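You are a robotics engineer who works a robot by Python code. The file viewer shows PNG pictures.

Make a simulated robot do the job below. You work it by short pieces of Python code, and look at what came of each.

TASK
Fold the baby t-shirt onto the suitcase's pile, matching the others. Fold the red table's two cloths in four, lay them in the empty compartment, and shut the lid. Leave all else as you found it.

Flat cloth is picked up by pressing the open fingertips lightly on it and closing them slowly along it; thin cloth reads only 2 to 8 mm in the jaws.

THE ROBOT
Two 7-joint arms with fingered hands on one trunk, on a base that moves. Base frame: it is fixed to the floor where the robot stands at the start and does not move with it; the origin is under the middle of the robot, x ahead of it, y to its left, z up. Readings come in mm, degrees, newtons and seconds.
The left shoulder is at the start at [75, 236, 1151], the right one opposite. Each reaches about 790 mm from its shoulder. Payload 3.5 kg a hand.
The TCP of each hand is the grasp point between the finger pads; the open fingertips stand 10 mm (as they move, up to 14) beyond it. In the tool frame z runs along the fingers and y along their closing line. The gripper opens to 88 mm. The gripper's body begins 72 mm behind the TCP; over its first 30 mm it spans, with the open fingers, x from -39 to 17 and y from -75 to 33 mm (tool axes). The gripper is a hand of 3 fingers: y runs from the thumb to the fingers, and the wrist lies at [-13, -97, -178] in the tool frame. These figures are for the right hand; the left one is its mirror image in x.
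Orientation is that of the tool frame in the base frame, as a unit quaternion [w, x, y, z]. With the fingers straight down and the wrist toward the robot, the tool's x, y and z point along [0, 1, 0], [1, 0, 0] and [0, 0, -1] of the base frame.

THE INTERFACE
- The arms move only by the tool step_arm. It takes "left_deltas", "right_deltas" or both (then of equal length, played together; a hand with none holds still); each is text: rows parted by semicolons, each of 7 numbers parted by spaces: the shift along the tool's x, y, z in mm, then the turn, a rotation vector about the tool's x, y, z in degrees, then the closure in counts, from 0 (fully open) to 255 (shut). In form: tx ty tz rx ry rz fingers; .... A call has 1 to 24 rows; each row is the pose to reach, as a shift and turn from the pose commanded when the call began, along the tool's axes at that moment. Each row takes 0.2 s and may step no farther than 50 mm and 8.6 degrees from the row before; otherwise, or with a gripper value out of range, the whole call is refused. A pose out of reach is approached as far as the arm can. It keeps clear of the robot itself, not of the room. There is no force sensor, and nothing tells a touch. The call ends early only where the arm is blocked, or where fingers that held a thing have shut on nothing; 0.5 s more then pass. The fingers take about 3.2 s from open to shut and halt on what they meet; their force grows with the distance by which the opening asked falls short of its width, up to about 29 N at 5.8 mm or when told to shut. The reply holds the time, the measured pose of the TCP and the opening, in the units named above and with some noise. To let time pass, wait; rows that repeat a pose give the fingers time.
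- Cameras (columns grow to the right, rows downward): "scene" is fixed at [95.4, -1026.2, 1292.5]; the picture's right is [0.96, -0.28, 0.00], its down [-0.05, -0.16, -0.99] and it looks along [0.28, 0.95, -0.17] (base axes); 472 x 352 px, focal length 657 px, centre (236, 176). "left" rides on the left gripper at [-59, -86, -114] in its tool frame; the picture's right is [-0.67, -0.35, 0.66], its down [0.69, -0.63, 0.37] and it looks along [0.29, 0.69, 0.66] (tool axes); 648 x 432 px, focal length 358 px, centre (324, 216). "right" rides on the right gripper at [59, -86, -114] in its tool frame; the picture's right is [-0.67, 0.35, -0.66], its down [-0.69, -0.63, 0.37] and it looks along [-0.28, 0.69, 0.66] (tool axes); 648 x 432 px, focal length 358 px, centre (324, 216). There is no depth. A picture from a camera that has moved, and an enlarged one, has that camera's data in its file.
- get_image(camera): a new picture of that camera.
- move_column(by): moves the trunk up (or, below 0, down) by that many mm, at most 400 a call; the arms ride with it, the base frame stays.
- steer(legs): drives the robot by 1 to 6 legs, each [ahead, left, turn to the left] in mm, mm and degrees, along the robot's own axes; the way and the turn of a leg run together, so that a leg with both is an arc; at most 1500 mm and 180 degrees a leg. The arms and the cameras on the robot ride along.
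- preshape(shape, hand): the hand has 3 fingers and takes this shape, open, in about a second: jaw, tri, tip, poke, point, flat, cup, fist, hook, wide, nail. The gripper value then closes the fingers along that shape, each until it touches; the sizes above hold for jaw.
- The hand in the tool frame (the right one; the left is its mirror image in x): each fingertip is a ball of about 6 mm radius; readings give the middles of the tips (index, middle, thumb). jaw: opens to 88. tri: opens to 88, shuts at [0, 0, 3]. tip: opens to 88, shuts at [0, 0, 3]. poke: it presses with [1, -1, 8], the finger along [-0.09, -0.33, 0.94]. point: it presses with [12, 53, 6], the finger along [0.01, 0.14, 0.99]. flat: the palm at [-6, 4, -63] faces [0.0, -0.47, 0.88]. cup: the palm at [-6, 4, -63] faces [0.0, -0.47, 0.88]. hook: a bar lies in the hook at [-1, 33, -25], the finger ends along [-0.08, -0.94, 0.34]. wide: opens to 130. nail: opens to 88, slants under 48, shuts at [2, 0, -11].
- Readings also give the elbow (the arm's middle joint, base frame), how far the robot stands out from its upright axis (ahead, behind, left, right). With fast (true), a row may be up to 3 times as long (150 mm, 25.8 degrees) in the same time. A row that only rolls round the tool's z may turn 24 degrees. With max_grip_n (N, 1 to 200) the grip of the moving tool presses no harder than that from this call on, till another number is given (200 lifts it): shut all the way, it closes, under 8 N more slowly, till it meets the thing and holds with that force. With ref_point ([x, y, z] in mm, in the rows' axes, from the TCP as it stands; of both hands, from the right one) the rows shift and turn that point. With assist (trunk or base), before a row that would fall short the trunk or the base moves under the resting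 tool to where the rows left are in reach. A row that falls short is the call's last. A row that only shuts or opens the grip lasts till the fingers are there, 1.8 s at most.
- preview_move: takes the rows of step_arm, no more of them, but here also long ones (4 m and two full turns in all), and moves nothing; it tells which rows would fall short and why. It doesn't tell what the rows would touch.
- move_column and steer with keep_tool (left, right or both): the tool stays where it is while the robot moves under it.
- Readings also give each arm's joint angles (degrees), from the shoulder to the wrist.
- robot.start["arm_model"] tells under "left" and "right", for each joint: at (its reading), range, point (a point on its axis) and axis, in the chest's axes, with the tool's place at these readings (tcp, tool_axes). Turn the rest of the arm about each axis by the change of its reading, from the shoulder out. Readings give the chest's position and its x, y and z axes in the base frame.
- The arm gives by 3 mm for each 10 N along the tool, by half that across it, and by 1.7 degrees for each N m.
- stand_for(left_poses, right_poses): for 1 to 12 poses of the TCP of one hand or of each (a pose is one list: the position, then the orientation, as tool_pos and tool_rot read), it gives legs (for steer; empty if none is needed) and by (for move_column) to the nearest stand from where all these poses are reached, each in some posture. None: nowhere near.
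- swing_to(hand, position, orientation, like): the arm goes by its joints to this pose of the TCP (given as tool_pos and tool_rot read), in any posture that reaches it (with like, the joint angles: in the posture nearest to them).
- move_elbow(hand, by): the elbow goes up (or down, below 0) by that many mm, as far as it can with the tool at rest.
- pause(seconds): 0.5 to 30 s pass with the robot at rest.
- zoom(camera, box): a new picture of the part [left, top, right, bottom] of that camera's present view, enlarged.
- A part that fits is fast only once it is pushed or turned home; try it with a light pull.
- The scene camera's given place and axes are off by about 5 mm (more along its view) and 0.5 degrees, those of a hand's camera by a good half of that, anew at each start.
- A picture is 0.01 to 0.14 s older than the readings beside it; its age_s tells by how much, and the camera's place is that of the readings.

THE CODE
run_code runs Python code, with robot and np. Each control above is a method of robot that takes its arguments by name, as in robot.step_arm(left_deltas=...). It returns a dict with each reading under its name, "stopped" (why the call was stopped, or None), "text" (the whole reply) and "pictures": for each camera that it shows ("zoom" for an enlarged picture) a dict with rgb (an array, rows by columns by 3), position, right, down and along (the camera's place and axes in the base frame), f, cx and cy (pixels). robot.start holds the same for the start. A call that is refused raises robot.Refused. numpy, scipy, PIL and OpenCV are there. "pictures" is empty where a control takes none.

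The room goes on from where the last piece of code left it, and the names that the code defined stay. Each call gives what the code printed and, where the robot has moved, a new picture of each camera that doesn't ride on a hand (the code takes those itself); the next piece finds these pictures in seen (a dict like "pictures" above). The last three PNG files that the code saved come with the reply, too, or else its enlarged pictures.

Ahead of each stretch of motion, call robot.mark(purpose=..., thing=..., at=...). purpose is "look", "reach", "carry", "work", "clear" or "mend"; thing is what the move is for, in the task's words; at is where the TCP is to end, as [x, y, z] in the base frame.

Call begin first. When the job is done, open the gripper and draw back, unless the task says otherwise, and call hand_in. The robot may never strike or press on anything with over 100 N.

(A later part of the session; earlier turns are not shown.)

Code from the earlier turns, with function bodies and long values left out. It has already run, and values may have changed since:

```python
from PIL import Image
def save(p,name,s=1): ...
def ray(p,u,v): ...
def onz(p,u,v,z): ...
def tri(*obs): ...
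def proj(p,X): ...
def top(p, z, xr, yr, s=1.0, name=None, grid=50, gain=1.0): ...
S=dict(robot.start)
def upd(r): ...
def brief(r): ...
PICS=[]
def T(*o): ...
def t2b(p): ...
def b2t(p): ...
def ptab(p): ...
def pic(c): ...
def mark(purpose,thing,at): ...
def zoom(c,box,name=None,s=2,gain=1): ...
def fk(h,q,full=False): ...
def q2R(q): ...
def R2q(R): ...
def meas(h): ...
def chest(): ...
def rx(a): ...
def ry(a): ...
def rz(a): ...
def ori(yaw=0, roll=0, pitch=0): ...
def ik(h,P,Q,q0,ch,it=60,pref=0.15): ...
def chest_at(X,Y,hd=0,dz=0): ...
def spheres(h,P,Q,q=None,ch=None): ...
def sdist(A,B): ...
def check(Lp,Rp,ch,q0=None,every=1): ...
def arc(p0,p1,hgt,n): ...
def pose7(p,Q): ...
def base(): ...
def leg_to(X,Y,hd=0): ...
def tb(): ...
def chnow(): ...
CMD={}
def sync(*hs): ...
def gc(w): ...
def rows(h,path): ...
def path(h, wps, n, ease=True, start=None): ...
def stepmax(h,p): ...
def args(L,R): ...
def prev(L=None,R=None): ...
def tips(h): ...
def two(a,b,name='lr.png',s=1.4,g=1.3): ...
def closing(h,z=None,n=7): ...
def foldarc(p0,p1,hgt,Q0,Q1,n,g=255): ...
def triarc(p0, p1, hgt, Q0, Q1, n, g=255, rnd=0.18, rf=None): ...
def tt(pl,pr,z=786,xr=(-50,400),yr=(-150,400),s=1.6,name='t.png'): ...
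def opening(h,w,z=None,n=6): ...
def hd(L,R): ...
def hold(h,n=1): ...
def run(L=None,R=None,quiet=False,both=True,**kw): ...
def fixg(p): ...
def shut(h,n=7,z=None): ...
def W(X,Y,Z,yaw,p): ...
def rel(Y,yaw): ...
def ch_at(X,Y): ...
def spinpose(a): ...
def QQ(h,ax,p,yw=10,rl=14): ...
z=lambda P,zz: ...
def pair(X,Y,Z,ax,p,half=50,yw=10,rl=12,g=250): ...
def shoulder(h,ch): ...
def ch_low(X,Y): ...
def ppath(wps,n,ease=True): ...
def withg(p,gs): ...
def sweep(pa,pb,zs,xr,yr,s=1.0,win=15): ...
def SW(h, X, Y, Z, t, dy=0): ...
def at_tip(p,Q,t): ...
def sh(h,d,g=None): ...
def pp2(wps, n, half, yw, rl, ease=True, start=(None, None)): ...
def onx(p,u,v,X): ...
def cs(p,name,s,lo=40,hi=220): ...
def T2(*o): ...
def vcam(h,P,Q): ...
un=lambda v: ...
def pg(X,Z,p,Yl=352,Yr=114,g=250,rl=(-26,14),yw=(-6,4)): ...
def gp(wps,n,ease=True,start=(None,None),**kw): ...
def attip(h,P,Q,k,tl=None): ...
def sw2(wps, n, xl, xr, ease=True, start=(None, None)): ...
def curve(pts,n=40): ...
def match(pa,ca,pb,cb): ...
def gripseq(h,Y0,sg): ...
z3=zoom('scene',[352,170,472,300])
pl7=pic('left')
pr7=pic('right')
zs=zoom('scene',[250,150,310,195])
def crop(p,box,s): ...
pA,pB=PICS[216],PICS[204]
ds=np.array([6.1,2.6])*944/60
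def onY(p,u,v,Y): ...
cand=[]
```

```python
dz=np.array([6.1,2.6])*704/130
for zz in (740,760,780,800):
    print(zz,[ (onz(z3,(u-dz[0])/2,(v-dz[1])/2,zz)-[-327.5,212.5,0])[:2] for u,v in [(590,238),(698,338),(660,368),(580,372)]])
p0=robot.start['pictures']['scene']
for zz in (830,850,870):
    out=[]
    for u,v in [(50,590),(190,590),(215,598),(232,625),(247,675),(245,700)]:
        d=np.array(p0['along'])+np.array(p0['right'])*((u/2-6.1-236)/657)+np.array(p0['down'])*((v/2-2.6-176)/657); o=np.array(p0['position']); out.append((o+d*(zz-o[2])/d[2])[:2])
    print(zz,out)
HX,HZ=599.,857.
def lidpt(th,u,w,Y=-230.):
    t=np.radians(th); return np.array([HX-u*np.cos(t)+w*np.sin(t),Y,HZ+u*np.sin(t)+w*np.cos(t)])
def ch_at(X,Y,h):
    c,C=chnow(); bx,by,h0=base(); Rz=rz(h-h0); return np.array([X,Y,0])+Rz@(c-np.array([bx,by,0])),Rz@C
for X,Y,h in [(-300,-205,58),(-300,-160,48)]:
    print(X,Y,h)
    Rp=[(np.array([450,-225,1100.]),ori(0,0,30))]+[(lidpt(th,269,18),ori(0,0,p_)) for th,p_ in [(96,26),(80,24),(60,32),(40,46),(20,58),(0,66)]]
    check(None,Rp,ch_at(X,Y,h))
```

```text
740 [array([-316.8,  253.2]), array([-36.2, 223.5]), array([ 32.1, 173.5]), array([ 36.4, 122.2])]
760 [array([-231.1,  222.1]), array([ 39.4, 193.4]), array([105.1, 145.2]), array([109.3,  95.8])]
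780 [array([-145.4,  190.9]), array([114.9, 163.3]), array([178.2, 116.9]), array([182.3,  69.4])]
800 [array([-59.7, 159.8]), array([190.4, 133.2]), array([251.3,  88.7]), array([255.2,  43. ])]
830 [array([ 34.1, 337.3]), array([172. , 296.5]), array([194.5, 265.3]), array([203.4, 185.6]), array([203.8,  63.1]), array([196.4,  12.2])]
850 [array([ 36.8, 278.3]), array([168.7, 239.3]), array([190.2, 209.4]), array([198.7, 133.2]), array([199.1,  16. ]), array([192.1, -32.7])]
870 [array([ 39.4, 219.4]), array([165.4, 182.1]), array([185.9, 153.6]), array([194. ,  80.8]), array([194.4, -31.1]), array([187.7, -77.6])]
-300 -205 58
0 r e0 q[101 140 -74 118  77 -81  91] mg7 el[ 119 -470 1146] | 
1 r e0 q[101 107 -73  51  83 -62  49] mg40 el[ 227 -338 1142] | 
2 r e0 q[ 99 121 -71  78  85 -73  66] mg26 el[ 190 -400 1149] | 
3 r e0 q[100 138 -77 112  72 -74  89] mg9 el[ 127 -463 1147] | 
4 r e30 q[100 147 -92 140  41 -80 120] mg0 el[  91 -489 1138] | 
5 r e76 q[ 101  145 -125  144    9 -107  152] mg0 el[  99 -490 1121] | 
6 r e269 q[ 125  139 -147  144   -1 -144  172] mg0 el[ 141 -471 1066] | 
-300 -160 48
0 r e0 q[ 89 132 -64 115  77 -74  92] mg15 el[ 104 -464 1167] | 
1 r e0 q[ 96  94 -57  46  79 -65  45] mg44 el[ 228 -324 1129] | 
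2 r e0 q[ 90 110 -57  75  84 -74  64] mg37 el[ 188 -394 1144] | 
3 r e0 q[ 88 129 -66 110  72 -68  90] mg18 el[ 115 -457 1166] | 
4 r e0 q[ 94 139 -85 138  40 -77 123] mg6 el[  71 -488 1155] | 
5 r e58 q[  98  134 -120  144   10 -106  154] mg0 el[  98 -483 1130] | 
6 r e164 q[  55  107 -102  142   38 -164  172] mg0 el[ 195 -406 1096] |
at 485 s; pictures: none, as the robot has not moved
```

```python
for X,Y,h,rl_ in [(-265,-121,30,0),(-265,-121,30,25),(-265,-180,30,0),(-265,-60,30,0),(-262,-100,22,0)]:
    print(X,Y,h,rl_)
    Rp=[(np.array([450,-225,1100.]),ori(0,0,30))]+[(lidpt(th,269,18),ori(0,rl_*(96-th)/96,p_)) for th,p_ in [(96,26),(80,24),(60,28),(40,38),(20,50),(10,56),(0,62)]]
    check(None,Rp,ch_at(X,Y,h))
```

```text
-265 -121 30 0
0 r e0 q[ 79 105 -41 115  78 -89  95] mg29 el[ 145 -483 1134] | 
1 r e0 q[ 99  70 -42  47  66 -73  47] mg45 el[ 241 -334 1109] | 
2 r e0 q[ 90  83 -40  75  76 -87  66] mg64 el[ 217 -401 1105] | 
3 r e0 q[ 78 101 -39 107  78 -87  88] mg37 el[ 161 -472 1123] | 
4 r e0 q[ 66 116 -43 134  59 -83 118] mg10 el[ 103 -504 1157] | 
5 r e59 q[  49  112  -50  144   33 -107  150] mg0 el[ 123 -501 1132] | 
6 r e37 q[  19   95  -31  144   17 -119  149] mg0 el[ 135 -512 1044] | 
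7 r e0 q[   3   71  -22  140  -16 -104  129] mg4 el[  81 -523  919] | 
-265 -121 30 25
0 r e0 q[ 79 105 -41 115  78 -89  95] mg29 el[ 145 -483 1134] | 
1 r e0 q[ 99  70 -42  47  66 -73  47] mg45 el[ 241 -334 1109] | 
2 r e0 q[ 88  84 -38  75  78 -84  65] mg63 el[ 214 -409 1103] | 
3 r e0 q[ 70 106 -35 106  79 -71  86] mg38 el[ 139 -488 1133] | 
4 r e0 q[ 72 126 -56 134  43 -54 123] mg10 el[  62 -517 1176] | 
5 r e38 q[ 79 123 -92 144  -3 -74 159] mg0 el[  69 -525 1151] | 
6 r e18 q[  72  114 -101  144  -18  -91  172] mg0 el[ 107 -514 1128] | 
7 r e33 q[  29  103  -67  137  -26 -103  172] mg0 el[ 131 -511 1074] | 
-265 -180 30 0
0 r e0 q[  91   93  -49  113   78 -102  103] mg31 el[ 190 -498 1122] | 
1 r e0 q[104  64 -49  44  64 -73  53] mg42 el[ 245 -356 1118] | 
2 r e0 q[ 97  76 -47  73  74 -90  72] mg71 el[ 232 -423 1112] | 
3 r e0 q[ 90  90 -48 105  77 -98  95] mg39 el[ 198 -489 1115] | 
4 r e0 q[  78   99  -48  132   65 -104  121] mg12 el[ 169 -526 1114] | 
5 r e19 q[  49   89  -40  144   42 -125  140] mg0 el[ 179 -528 1036] | 
6 r e3 q[  26   69  -27  144   10 -119  122] mg0 el[ 145 -529  915] | 
7 r e0 q[  15   56  -28  138  -19 -104  115] mg6 el[  93 -527  851] | 
-265 -60 30 0
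0 r e0 q[ 76 119 -45 115  78 -70  87] mg28 el[  87 -449 1165] | 
1 r e0 q[ 96  76 -41  46  71 -69  40] mg44 el[ 232 -304 1109] | 
2 r e0 q[ 85  91 -38  75  81 -80  59] mg56 el[ 194 -375 1111] | 
3 r e0 q[ 71 114 -40 106  80 -70  81] mg33 el[ 110 -440 1153] | 
4 r e0 q[ 75 130 -60 134  50 -64 114] mg10 el[  41 -461 1181] | 
5 r e69 q[ 79 127 -90 144  14 -88 148] mg0 el[  54 -468 1159] | 
6 r e53 q[  73  116 -101  144    4 -110  165] mg0 el[ 100 -456 1132] | 
7 r e10 q[  30  102  -67  142    2 -127  172] mg0 el[ 133 -450 1072] | 
-262 -100 22 0
0 r e0 q[ 87  92 -45 111  76 -92  92] mg33 el[ 147 -477 1114] | 
1 r e0 q[107  57 -46  33  66 -66  39] mg31 el[ 225 -306 1124] | 
2 r e0 q[ 97  72 -44  69  73 -85  63] mg67 el[ 207 -389 1106] | 
3 r e0 q[ 87  88 -43 102  75 -90  85] mg42 el[ 161 -464 1105] | 
4 r e0 q[ 71 100 -42 130  59 -89 111] mg14 el[ 112 -509 1112] | 
5 r e8 q[  45   96  -38  144   30 -104  134] mg0 el[ 110 -521 1064] | 
6 r e0 q[  23   79  -27  144    7 -104  125] mg0 el[  90 -526  962] | 
7 r e0 q[ 12  64 -26 137 -21 -93 118] mg7 el[  45 -518  884] |
at 485 s; pictures: none, as the robot has not moved
```

```python
print(robot.start['chest axes'],robot.start['trunk travel left (down, up)'],robot.start['chest position'])
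C0=np.array(robot.start['chest axes']).T
def ch_up(X,Y,h,z,x=17.5,C=C0):
    Rz=rz(h); return np.array([X,Y,z])+Rz@(np.array([x,0,0])+C@np.array([3.8,0,-3.3])),Rz@C
for X,Y,h,zc,x,C in [(-265,-115,38,1250,0,np.eye(3)),(-265,-115,38,1200,5,np.eye(3)),(-265,-135,42,1270,0,np.eye(3)),(-265,-115,33,1143,17.5,C0)]:
    print(X,Y,h,zc)
    Rp=[(np.array([450,-225,1100.]),ori(0,0,30))]+[(lidpt(th,269,18),ori(0,0,p_)) for th,p_ in [(96,24),(80,23),(60,28),(40,38),(20,50),(10,56),(0,62)]]
    check(None,Rp,ch_up(X,Y,h,zc,x,C))
```

```text
[[0.9889, 0.0, -0.1485], [0.0, 1.0, 0.0], [0.1485, 0.0, 0.9889]] [-220.0, 234.0] [17.5, -0.0, 1143.0]
-265 -115 38 1250
0 r e0 q[ 32  99 -48 116  39 -73 120] mg28 el[ 143 -474 1298] | 
1 r e0 q[ 59  71 -51  49  58 -46  58] mg47 el[ 217 -349 1243] | 
2 r e0 q[ 48  85 -48  80  56 -59  81] mg62 el[ 186 -421 1262] | 
3 r e0 q[ 32  96 -44 108  42 -67 111] mg36 el[ 150 -469 1283] | 
4 r e0 q[  8  91 -35 124  20 -86 134] mg20 el[ 132 -491 1240] | 
5 r e0 q[-10  64 -28 120 -17 -89 132] mg24 el[  65 -498 1102] | 
6 r e0 q[-15  48 -24 110 -42 -80 131] mg34 el[   8 -480 1041] | 
7 r e0 q[-16  36 -21  96 -65 -73 140] mg32 el[ -29 -447 1001] | 
-265 -115 38 1200
0 r e0 q[ 41 105 -51 118  47 -72 116] mg26 el[ 134 -475 1280] | 
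1 r e0 q[ 63  74 -51  51  63 -52  56] mg49 el[ 220 -351 1216] | 
2 r e0 q[ 54  88 -49  81  63 -62  77] mg59 el[ 187 -421 1236] | 
3 r e0 q[ 40 102 -48 110  50 -67 107] mg34 el[ 144 -469 1266] | 
4 r e0 q[ 22 103 -46 129  28 -85 139] mg15 el[ 133 -483 1257] | 
5 r e0 q[  -6   78  -32  129   -3 -100  140] mg15 el[ 102 -503 1116] | 
6 r e0 q[-15  58 -25 121 -29 -89 132] mg23 el[  40 -498 1030] | 
7 r e0 q[-18  44 -23 108 -53 -79 135] mg36 el[  -9 -473  978] | 
-265 -135 42 1270
0 r e0 q[ 28 102 -49 118  37 -74 128] mg26 el[ 160 -472 1324] | 
1 r e0 q[ 53  75 -52  54  55 -46  66] mg52 el[ 224 -364 1260] | 
2 r e0 q[ 42  89 -48  83  53 -57  88] mg58 el[ 196 -429 1286] | 
3 r e0 q[ 26  99 -44 110  39 -68 118] mg34 el[ 165 -469 1310] | 
4 r e0 q[  2  90 -33 124  18 -90 139] mg20 el[ 149 -491 1252] | 
5 r e0 q[-14  60 -26 118 -20 -91 133] mg26 el[  72 -498 1108] | 
6 r e0 q[-18  44 -22 107 -45 -81 133] mg37 el[  13 -479 1050] | 
7 r e0 q[-17  32 -19  92 -67 -75 144] mg28 el[ -23 -443 1013] | 
-265 -115 33 1143
0 r e0 q[ 58 104 -46 117  60 -77 105] mg27 el[ 130 -484 1219] | 
1 r e0 q[ 81  69 -46  45  65 -60  48] mg43 el[ 223 -337 1173] | 
2 r e0 q[ 71  84 -44  77  69 -72  70] mg63 el[ 193 -414 1178] | 
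3 r e0 q[ 57 100 -43 108  61 -74  97] mg36 el[ 143 -476 1204] | 
4 r e0 q[ 41 106 -44 131  39 -84 130] mg13 el[ 118 -496 1216] | 
5 r e0 q[  12   88  -33  136   11 -105  141] mg8 el[ 116 -509 1106] | 
6 r e0 q[ -2  67 -24 131 -16 -96 128] mg13 el[  62 -514 1002] | 
7 r e0 q[ -7  52 -23 120 -41 -84 127] mg24 el[  10 -496  940] |
at 485 s; pictures: none, as the robot has not moved
```

```python
mark('clear','grey cloth',(402,-170,1055))
r=robot.move_column(by=205); upd(r); sync(); print(r['stopped'],base(),b2t(S['chest position']),S['chest axes'],S['stands out'],meas('left')[0],meas('right')[0])
pl8=pic('left');pr8=pic('right')
cs(pl8,'a.png',2,5,200);cs(pr8,'b.png',2,10,230)
tt(pl8,pr8,835,(320,620),(-460,0),2)
```

```text
None (np.float64(-259.234304069897), np.float64(-120.79940228906837), np.float64(0.30000000000001137)) [-276.1 -121.5 1262.6] [[-0.1838, -0.9821, -0.0422], [0.9829, -0.184, 0.0001], [-0.0078, -0.0414, 0.9991]] [730.0, 240.0, 340.0, 350.0] [ 403.4  -82.9 1052.9] [ 403.4 -169.6 1052.4]
at 488 s; pictures: scene, a.png, b.png, t.png
```

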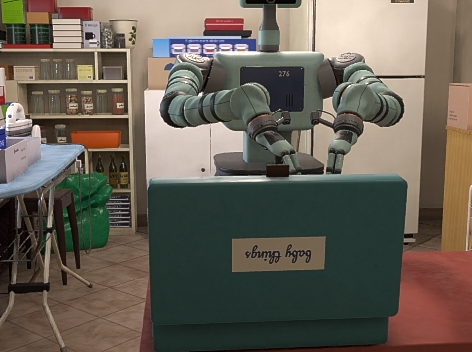

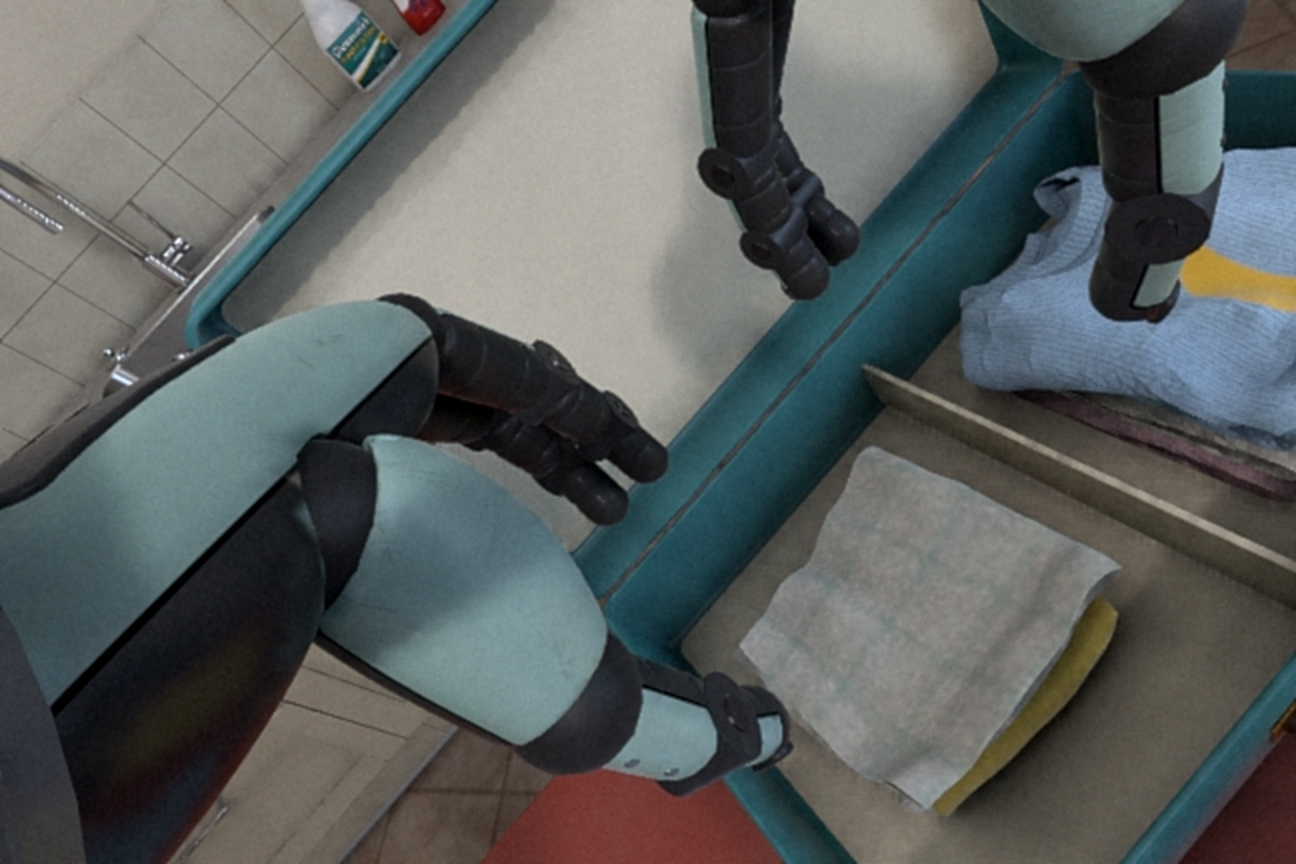

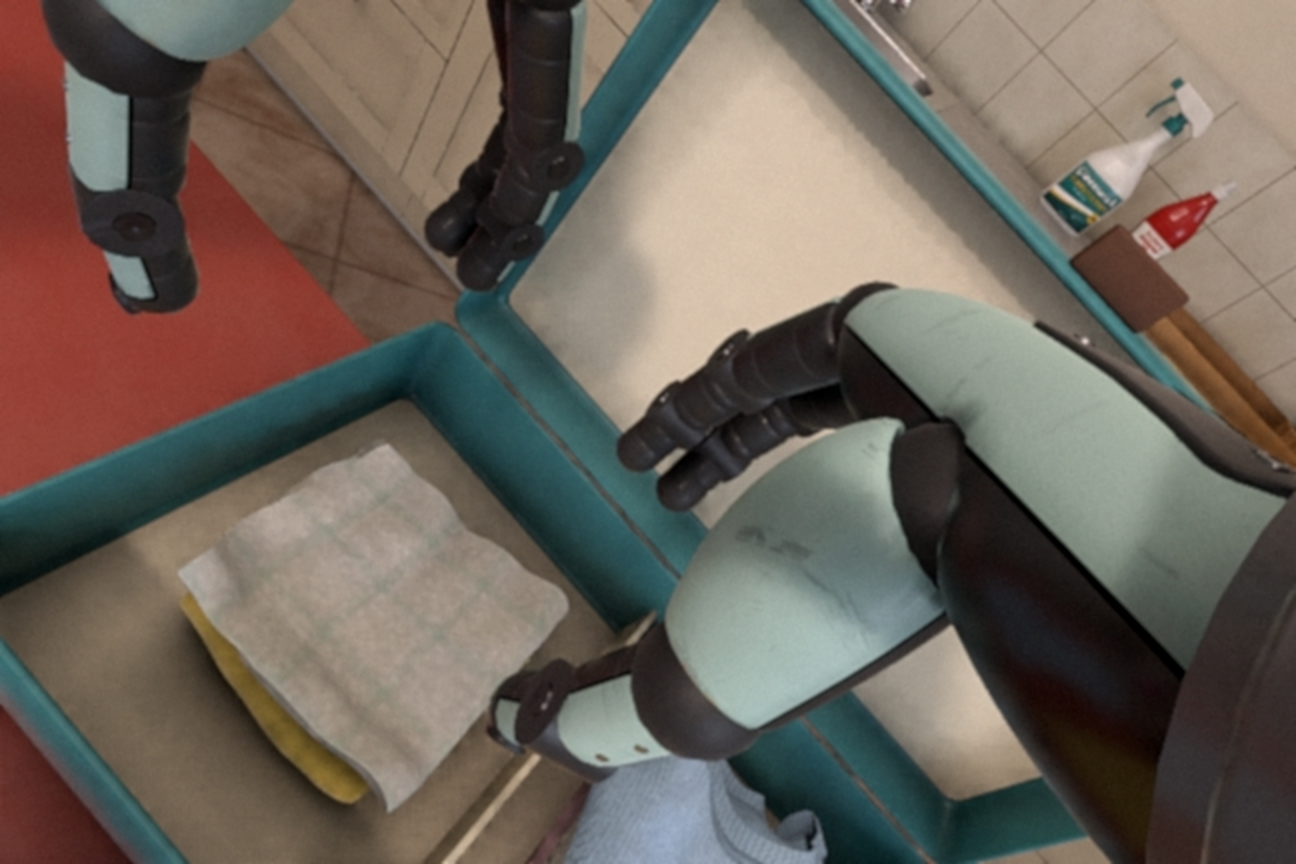

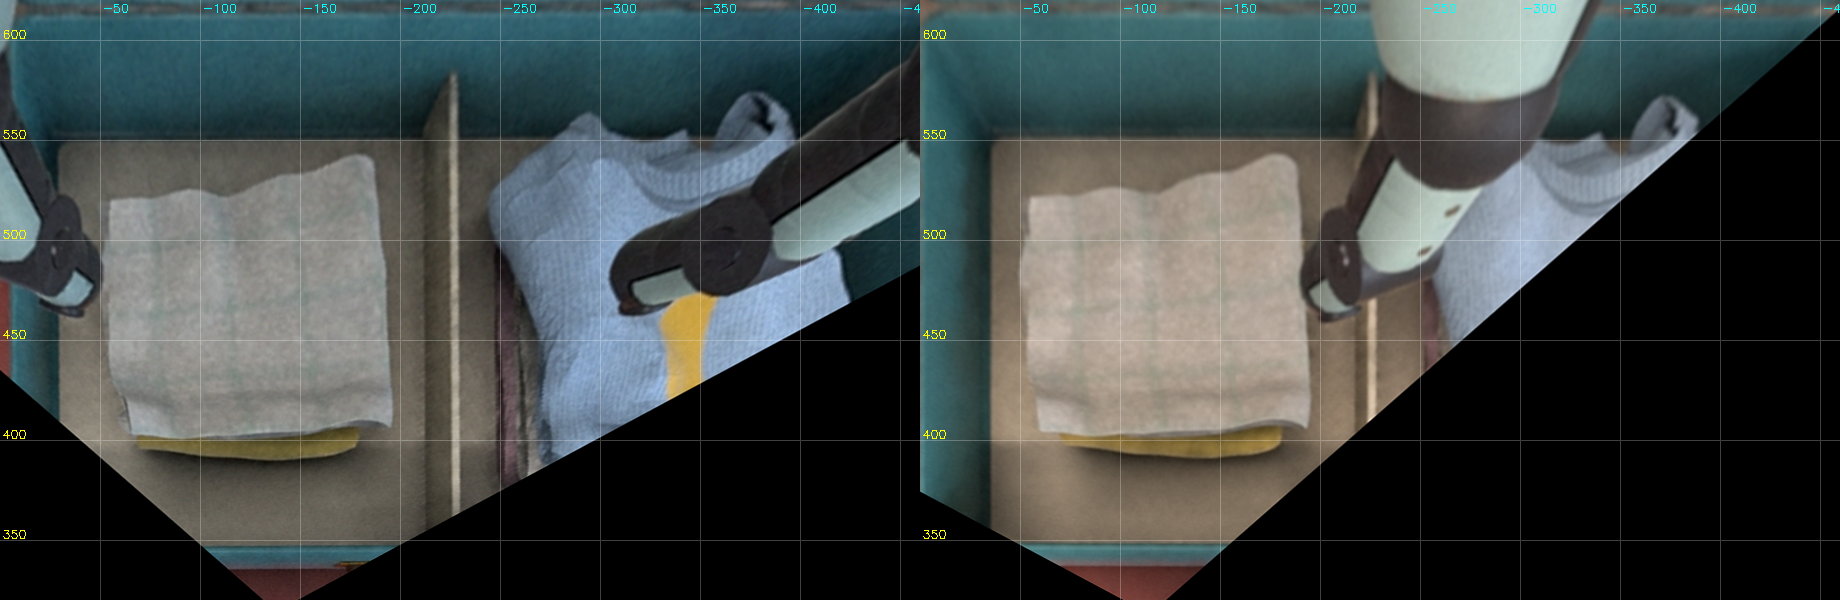

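```python
zt0=zoom('right',[515,95,615,175]); cs(zt0,'a.png',2,10,230)
zc=zoom('left',[350,200,580,420]); cs(zc,'b.png',2,10,180)
for X,Y,h in [(-262,-115,38),(-262,-135,43)]:
    Rp=[(np.array([403,-170,1052.]),CMD['right'][1])]+[(lidpt(th,269,18),ori(0,0,p_)) for th,p_ in [(96,24),(80,23),(60,28),(40,38),(20,50),(10,56),(0,62)]]
    check(None,Rp,ch_at(X,Y,h))
print(leg_to(-262,-130,42))
```

```text
0 r e0 q[ 21  85 -23 105  75 -62  75] mg39 el[ 145 -475 1238] | 
1 r e0 q[ 58  62 -30  42  48 -49  48] mg40 el[ 211 -330 1224] | 
2 r e0 q[ 40  74 -25  76  50 -65  71] mg68 el[ 183 -413 1216] | 
3 r e0 q[ 17  80 -16 104  40 -74  96] mg40 el[ 142 -475 1212] | 
4 r e0 q[ -2  68 -10 120  13 -82 108] mg24 el[  89 -499 1139] | 
5 r e0 q[-12  49 -15 116 -28 -75 116] mg28 el[  12 -487 1055] | 
6 r e0 q[-14  37 -15 106 -52 -67 123] mg38 el[ -31 -463 1018] | 
7 r e0 q[-13  29 -15  92 -73 -66 139] mg33 el[ -52 -432  994] | 
0 r e0 q[ 12  92 -19 107  74 -57  81] mg37 el[ 159 -480 1266] | 
1 r e0 q[ 49  69 -27  50  49 -53  55] mg48 el[ 220 -353 1221] | 
2 r e0 q[ 32  80 -21  80  52 -66  77] mg64 el[ 193 -427 1227] | 
3 r e0 q[  8  86 -11 107  41 -75 103] mg37 el[ 156 -483 1234] | 
4 r e0 q[ -9  69  -5 122  14 -85 112] mg22 el[ 105 -506 1145] | 
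5 r e0 q[-16  48 -13 118 -27 -79 118] mg26 el[  27 -495 1058] | 
6 r e0 q[-17  36 -13 108 -51 -71 124] mg36 el[ -18 -472 1020] | 
7 r e0 q[-16  28 -13  94 -72 -69 139] mg33 el[ -42 -440  995] | 
[-6.0, -7.8, 41.7]
at 488 s; pictures: a.png, b.png
```

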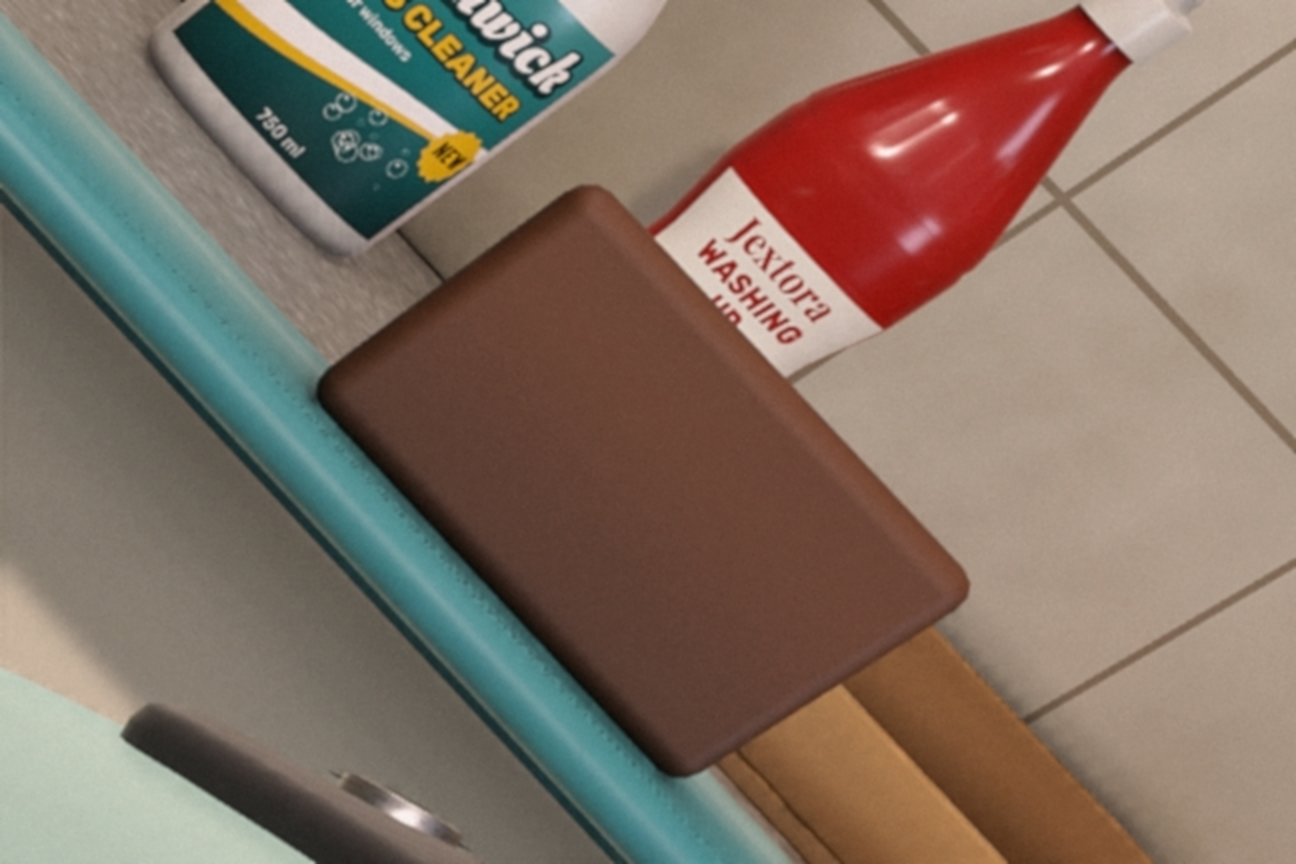

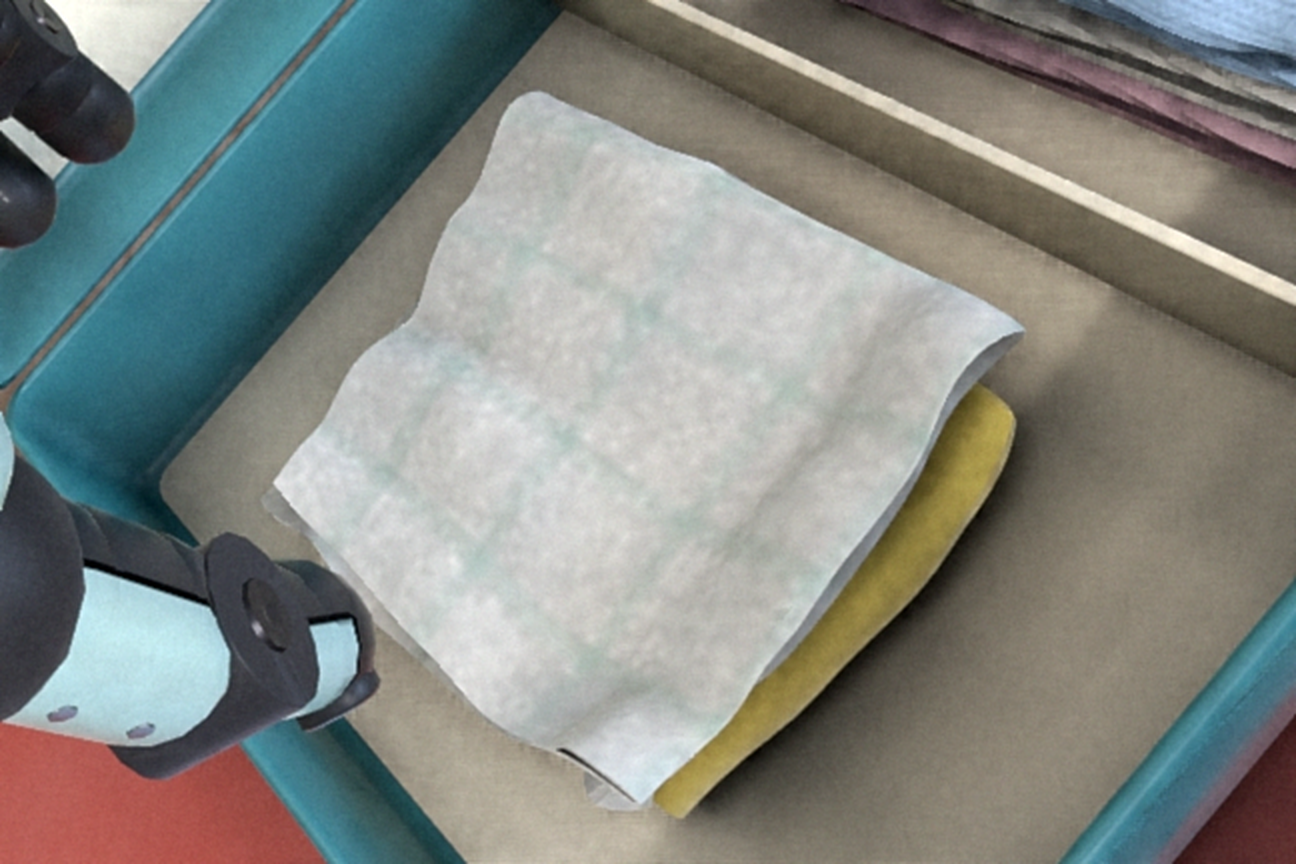

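```python
mark('reach','lid',meas('right')[0])
r=robot.steer(legs=[leg_to(-264,-130,42)],keep_tool='right'); upd(r); sync(); print(r['stopped'],base(),meas('left')[0],meas('right')[0],S['right_joint angles'],b2t(S['right_elbow']))
pl9=pic('left');pr9=pic('right')
cs(pl9,'a.png',2,5,200)
```

```text
None (np.float64(-268.7609453465508), np.float64(-131.08643811023458), np.float64(42.60000000000001)) [ 198.9  345.8 1055. ] [ 403.7 -161.9 1054.2] [14.9, 90.8, -20.1, 106.4, 73.6, -58.1, 79.7] [ 154.5 -474.3 1264. ]
at 495 s; pictures: scene, a.png
```

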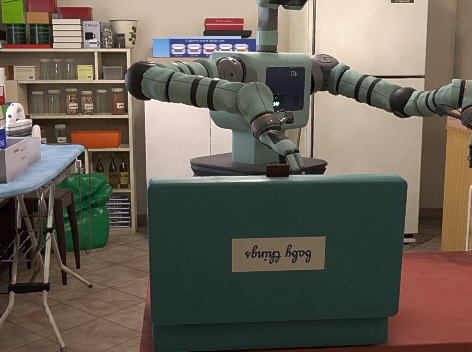

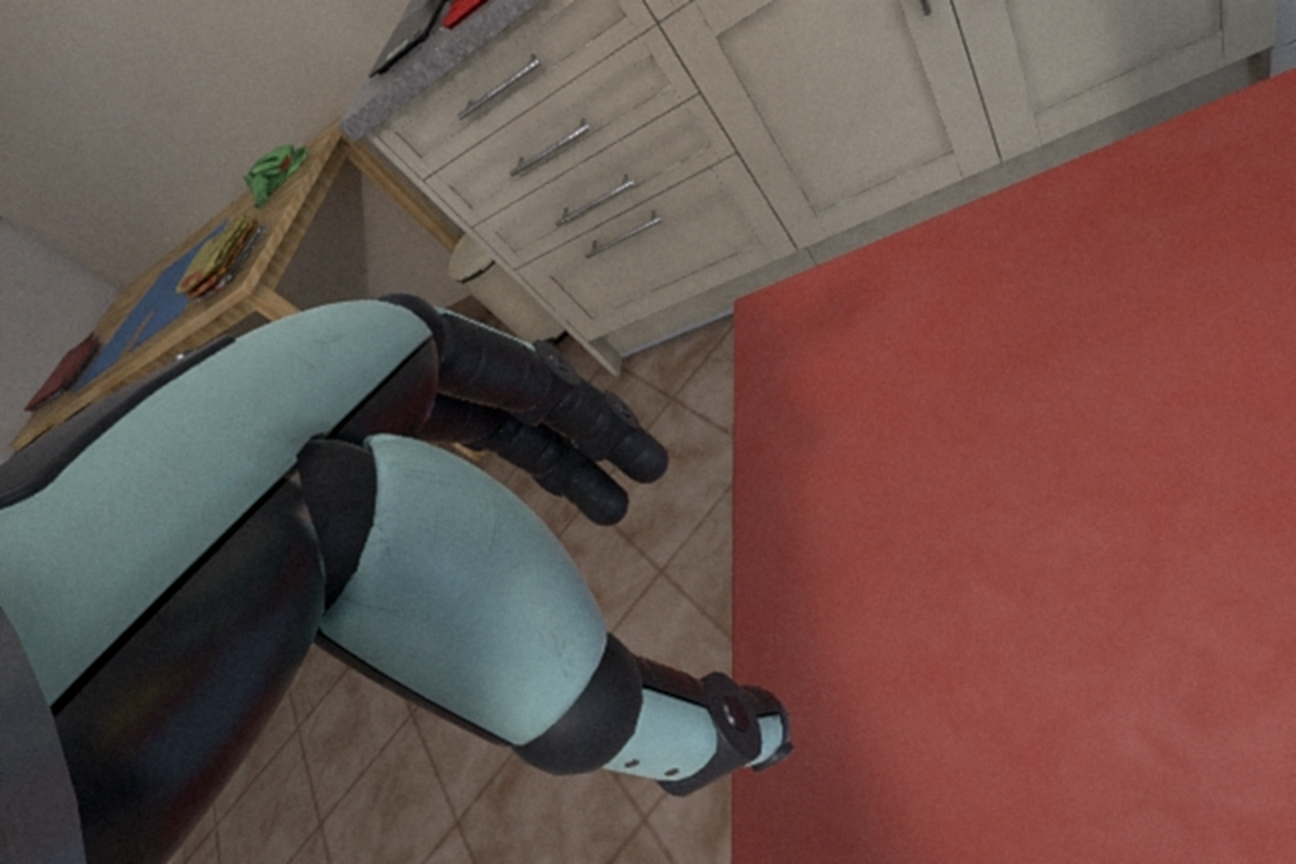

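```python
mark('reach','lid',(634,-231,1158))
Qh=ori(0,0,24)
R=path('right',[((510,-200,1135),ori(7,5,15),gc(42),1),((634,-231,1158),Qh,gc(30),1)],12)
print(stepmax('right',R)); prev(None,R); prev(None,[(lidpt(96,269,18,-231),Qh,gc(10))])
run(None,R)
print(tips('right'),S['right_fingertips'])
prA=pic('right'); cs(prA,'a.png',2,10,230)
zt1=zoom('right',[215,190,425,360]); cs(zt1,'b.png',2,10,230)
zs=zoom('scene',[245,130,315,185]); cs(zs,'c.png',2,0,255)
```

```text
(np.float64(28.02860306355758), np.float64(3.3528774504724344))
every row is in reach
right fingertips at the last pose, as now bent (base frame): [[463.0, -19.0, 1169.0], [449.0, -16.0, 1169.0], [470.0, 43.0, 1142.0]]
every row is in reach
right fingertips at the last pose, as now bent (base frame): [[461.0, -29.0, 1134.0], [447.0, -27.0, 1134.0], [468.0, 32.0, 1107.0]]
stopped: None t 498.3 base [-268.8 -131.1   42.6] chest [-276.9 -142.  1261.6] [-337.0, 118.0]
  left [ 197.2  347.1 1054.3] yaw,roll,pitch [27.4 -9.7  3.9] gap 55.9 elb [-203.5  284.7 1186. ] j [ 70  21 -42  56  68 -70  46]
  right [ 632.5 -229.3 1158.8] yaw,roll,pitch [ 0.2 -0.2 23.8] gap 31.2 elb [ 211.4 -362.6 1239. ] j [ 50  72 -27  55  52 -58  56]
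   err left [-1.7  1.3 -0.7]   err right [-1.5  1.7  0.8]
[[ 652.3 -224.6 1164.9]
 [ 652.3 -238.8 1164.9]
 [ 612.7 -229.2 1148. ]] [[4.7, 20.6, 2.4], [-9.5, 20.6, 2.5], [0.2, -22.4, 1.9]]
at 498 s; pictures: scene, a.png, b.png, c.png
```

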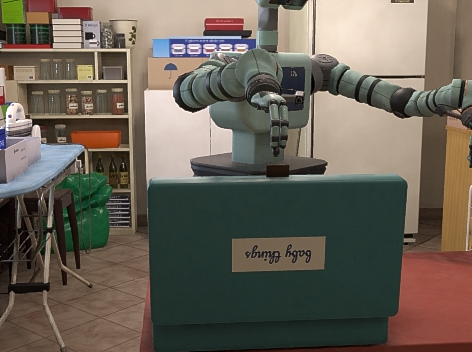

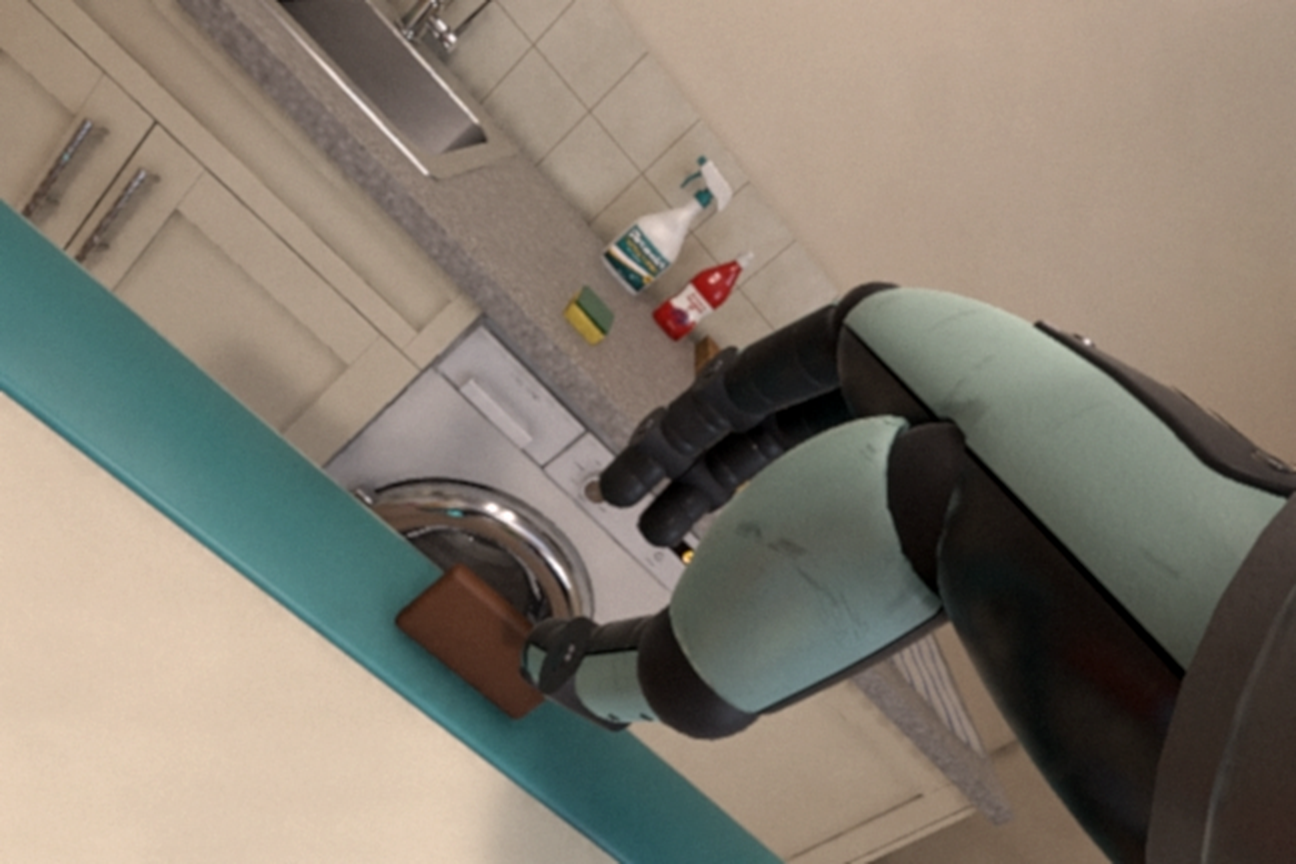

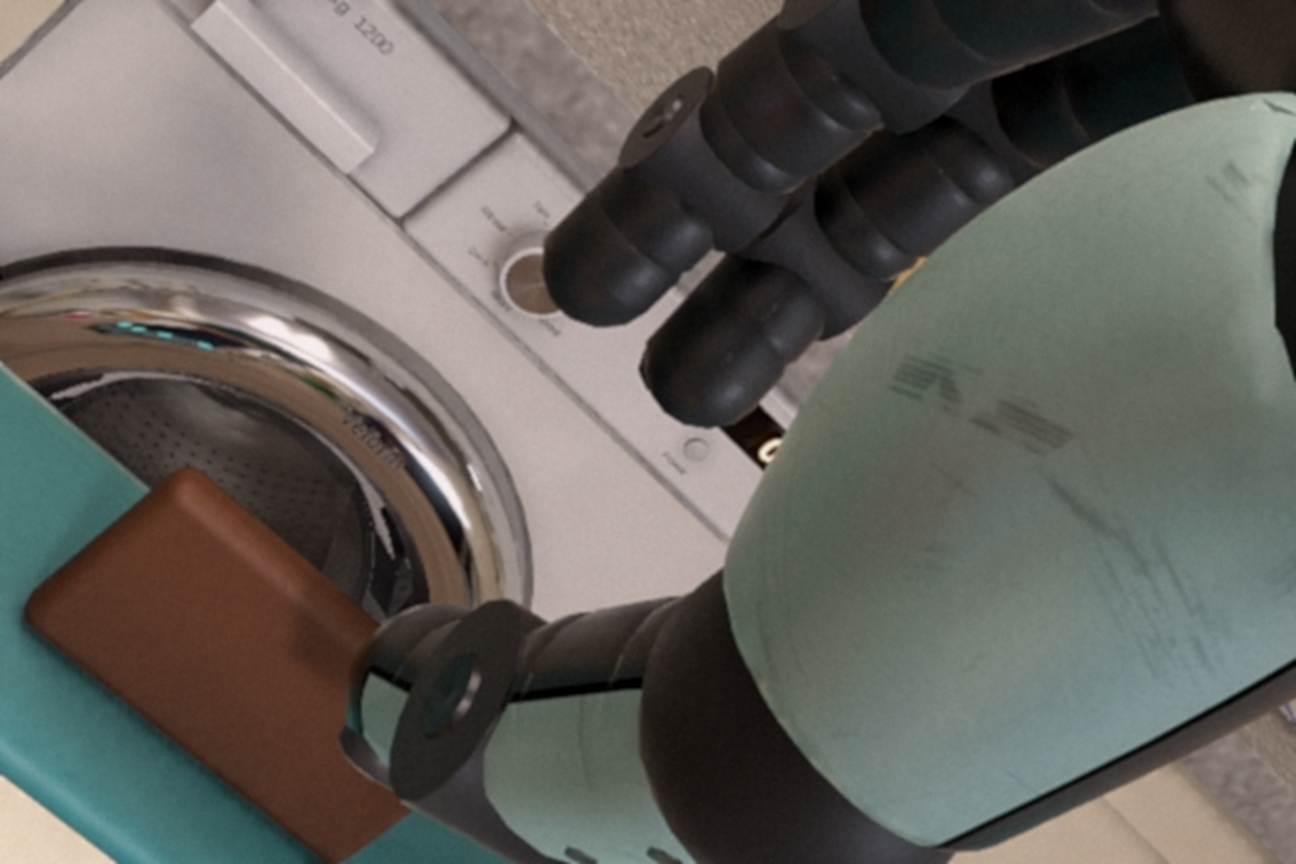

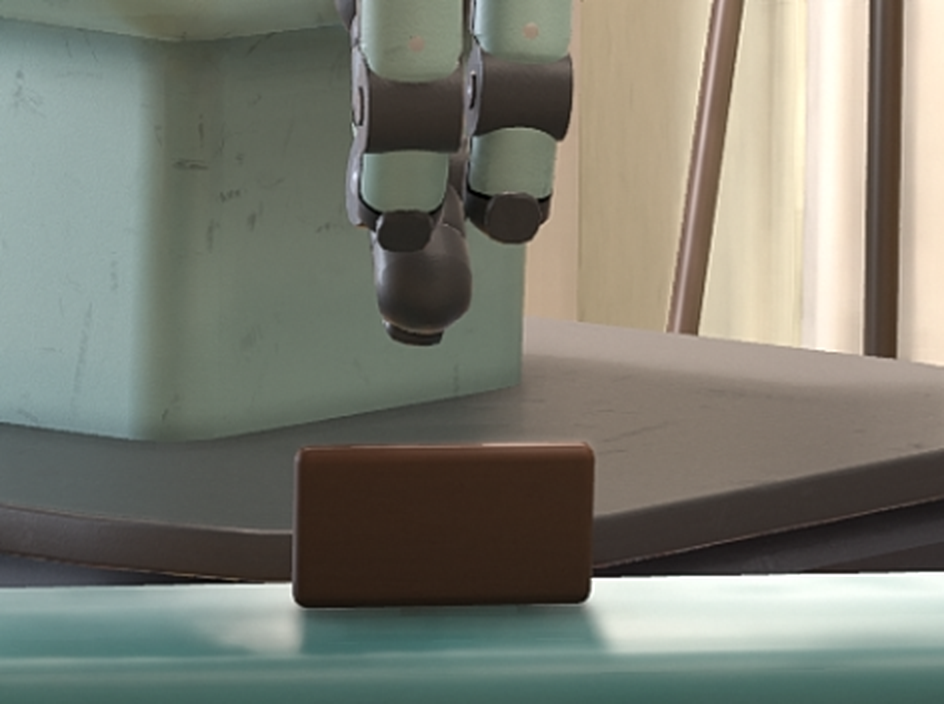

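```python
tp=tips('right')
for t_ in tp: print(2*proj(zt1,t_),2*proj(zs,t_))
off=np.array([600,272])-2*proj(zt1,tp[0]); print('off',off,np.array([700,372])-2*proj(zt1,tp[1]))
T((zt0,592,190),(zt1,188,470))
T((zt0,320,388),(zt1,26,615))
T((zt0,680,774),(prA,516,717))
offs=np.array([402,203])-2*proj(zs,tp[1]); print(offs,np.array([424,296])-2*proj(zs,tp[2]))
for a_,b_ in [((594,445),(188,468)),((590,603),(26,615))]:
    T((zs,*(np.array(a_)-offs)),(zt1,*(np.array(b_)-off)))
# rim front edge and back edge of the lid's top face
for uv in [(0,390),(310,622),(620,860)]: 
    o,d=ray(prA,uv[0]/2,uv[1]/2); print('rim',o+d*(1110-o[2])/d[2])
for uv in [(0,200),(325,468),(775,860)]: 
    o,d=ray(prA,uv[0]/2,uv[1]/2); print('back',o+d*(1106-o[2])/d[2])
# hinge gap
match(pr8,[(480,350),(560,447),(650,548),(830,752),(900,832)],pl8,[(605,597),(720,468),(825,348),(945,210),(1055,82)])
print(onz(pr8,560/2,447/2,857),onz(pl8,825/2,348/2,857))
```

```text
[632.9 265.7] [412.4 155.9]
[734.6 366.6] [303.7 157.6]
[472.3 690.7] [331.2 246.9]
off [-32.9   6.3] [-34.6   5.4]
[ 635.  -209.1 1129.3] [0.9, 0.9]
[ 631.  -208.8 1109.4] [0.6, 0.6]
[ 632.  -247.1 1108.9] [1.0, 1.0]
[98.3 45.4] [92.8 49.1]
[ 637.2 -210.4 1130.5] [0.3, 0.3]
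[ 634.5 -210.6 1108.9] [0.1, 0.1]
rim [ 615.7 -126.7 1110. ]
rim [ 616.4 -192.6 1110. ]
rim [ 615.9 -283.6 1110. ]
back [ 658.2  -88.6 1106. ]
back [ 659.8 -174.2 1106. ]
back [ 655.4 -354.6 1106. ]
(480, 350) (array([ 351.5, -138.6, 1117.9]), [0.1, 0.1]) [965.1 186.6]
(560, 447) (array([ 385.5, -146. , 1081.2]), [0.1, 0.1]) [882.3 282.1]
(650, 548) (array([ 453. , -177.1, 1009. ]), [0.3, 0.3]) [863.4 303.8]
(830, 752) (array([ 237.3, -114.3, 1239.6]), [0.4, 0.4]) [605. 597.]
(900, 832) (array([ 249.4, -111.1, 1226.8]), [0.4, 0.4]) [605. 597.]
[ 594.  -114.6  857. ] [ 596.  -217.5  857. ]
at 498 s; pictures: none, as the robot has not moved
```

```python
mark('reach','lid',(635,-229,1124))
e_=np.array([1.2,-1.5,-0.6])
R=path('right',[(np.array([634,-229,1142])+e_,Qh,gc(22),1),(np.array([634.5,-229,1129])+e_,Qh,gc(18),1)],5)
R+=[(np.array([634.5,-229,1126.5])+e_,Qh,gc(13))]+[(np.array([634.5,-229,1124.8])+e_,Qh,250)]*4
run(None,R,max_grip_n=11)
print(tips('right'))
zt2=zoom('right',[225,215,395,345]); cs(zt2,'b.png',2,10,200)
zs2=zoom('scene',[245,130,315,185]); cs(zs2,'c.png',2,0,255)
```

```text
stopped: None t 501.3 base [-268.8 -131.1   42.6] chest [-275.8 -141.7 1261.6] [-337.0, 118.0]
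  left [ 198.   347.9 1054.1] yaw,roll,pitch [27.4 -9.7  3.8] gap 55.9 elb [-203.7  285.6 1186. ] j [ 70  21 -42  56  68 -70  46]
  right [ 634.4 -228.8 1123.9] yaw,roll,pitch [ 0.2 -0.2 23.7] gap 7.2 elb [ 209.2 -362.  1224. ] j [ 48  70 -27  54  49 -54  58]
   err left [-0.9  2.2 -0.9]   err right [-1.3  1.7 -0.3]
[[ 642.  -224.1 1123.8]
 [ 642.4 -237.5 1125.1]
 [ 627.8 -228.9 1120.1]]
at 501 s; pictures: scene, b.png, c.png
```

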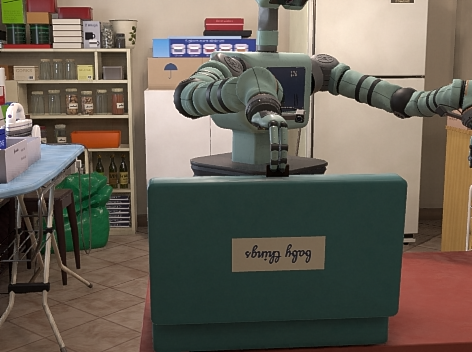

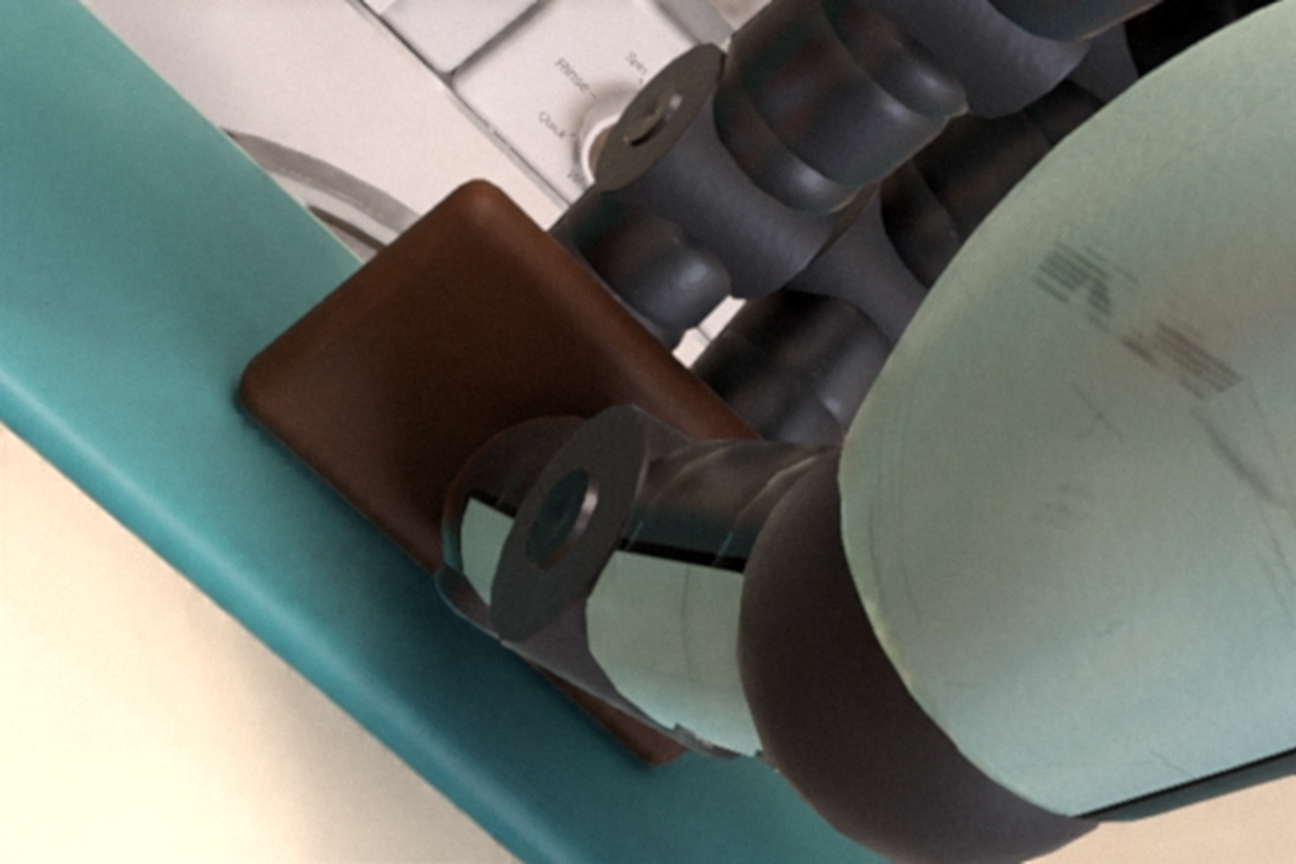

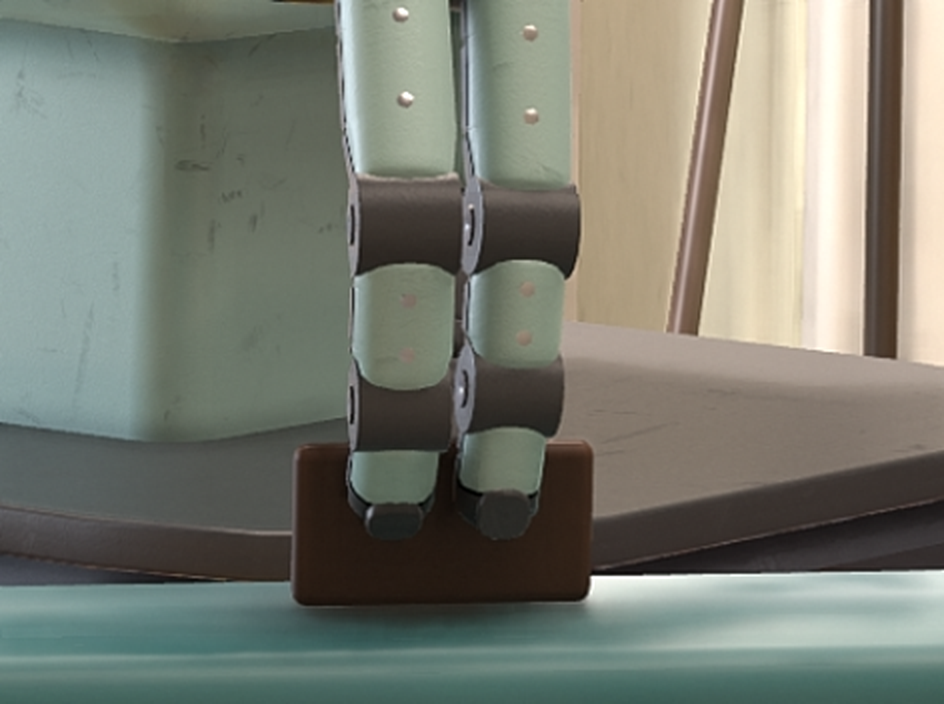

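```python
HX,HZ=597.,856.
def arc(th0,th1,n,rad,e0,e1,ease=True):
    u=np.arange(1,n+1)/n
    if ease: u=0.45*u+0.55*(1-np.cos(np.pi*u))/2
    out=[]
    for k in u:
        th=th0+(th1-th0)*k; p_=np.interp(th,[0,10,20,40,60,80,95],[62,56,50,38,28,24,24])
        out.append((lidpt(th,rad,17.5,-229)+np.array(e0)*(1-k)+np.array(e1)*k,ori(0,0,p_),250))
    return out
print(lidpt(94.3,270,17.5,-229),CMD['right'][0])
e0=CMD['right'][0]-lidpt(94.3,270,17.5,-229)
R=arc(94.3,50,12,270,e0,[0.5,-1,0])
mark('work','lid',R[-1][0])
print(stepmax('right',R)); prev(None,R)
run(None,R)
print(tips('right'))
zt3=zoom('right',[225,215,395,345]); cs(zt3,'b.png',2,10,200)
prB=pic('right'); cs(prB,'a.png',2,10,230)
```

```text
[ 634.7 -229.  1123.9] [ 635.7 -230.5 1124.2]
(np.float64(22.788931975137377), np.float64(1.798638059899409))
every row is in reach
right fingertips at the last pose, as now bent (base frame): [[506.0, 198.0, 1076.0], [492.0, 200.0, 1077.0], [503.0, 211.0, 1070.0]]
stopped: None t 504.0 base [-268.8 -131.1   42.6] chest [-276.3 -142.6 1260.7] [-337.0, 118.0]
  left [ 197.8  347.3 1054.4] yaw,roll,pitch [27.4 -9.7  3.9] gap 55.9 elb [-202.7  285.8 1185. ] j [ 71  21 -42  56  68 -70  46]
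  right [ 435.9 -228.4 1076. ] yaw,roll,pitch [-0.3  0.3 32.8] gap 5.7 elb [ 135.9 -494.2 1244. ] j [  0  88 -14 117  31 -80 120]
   err left [-1.1  1.5 -0.6]   err right [-1.5  1.6  1.9]
[[ 443.2 -223.6 1077. ]
 [ 441.8 -237.4 1077.4]
 [ 429.9 -228.5 1071.2]]
at 504 s; pictures: scene, b.png, a.png
```

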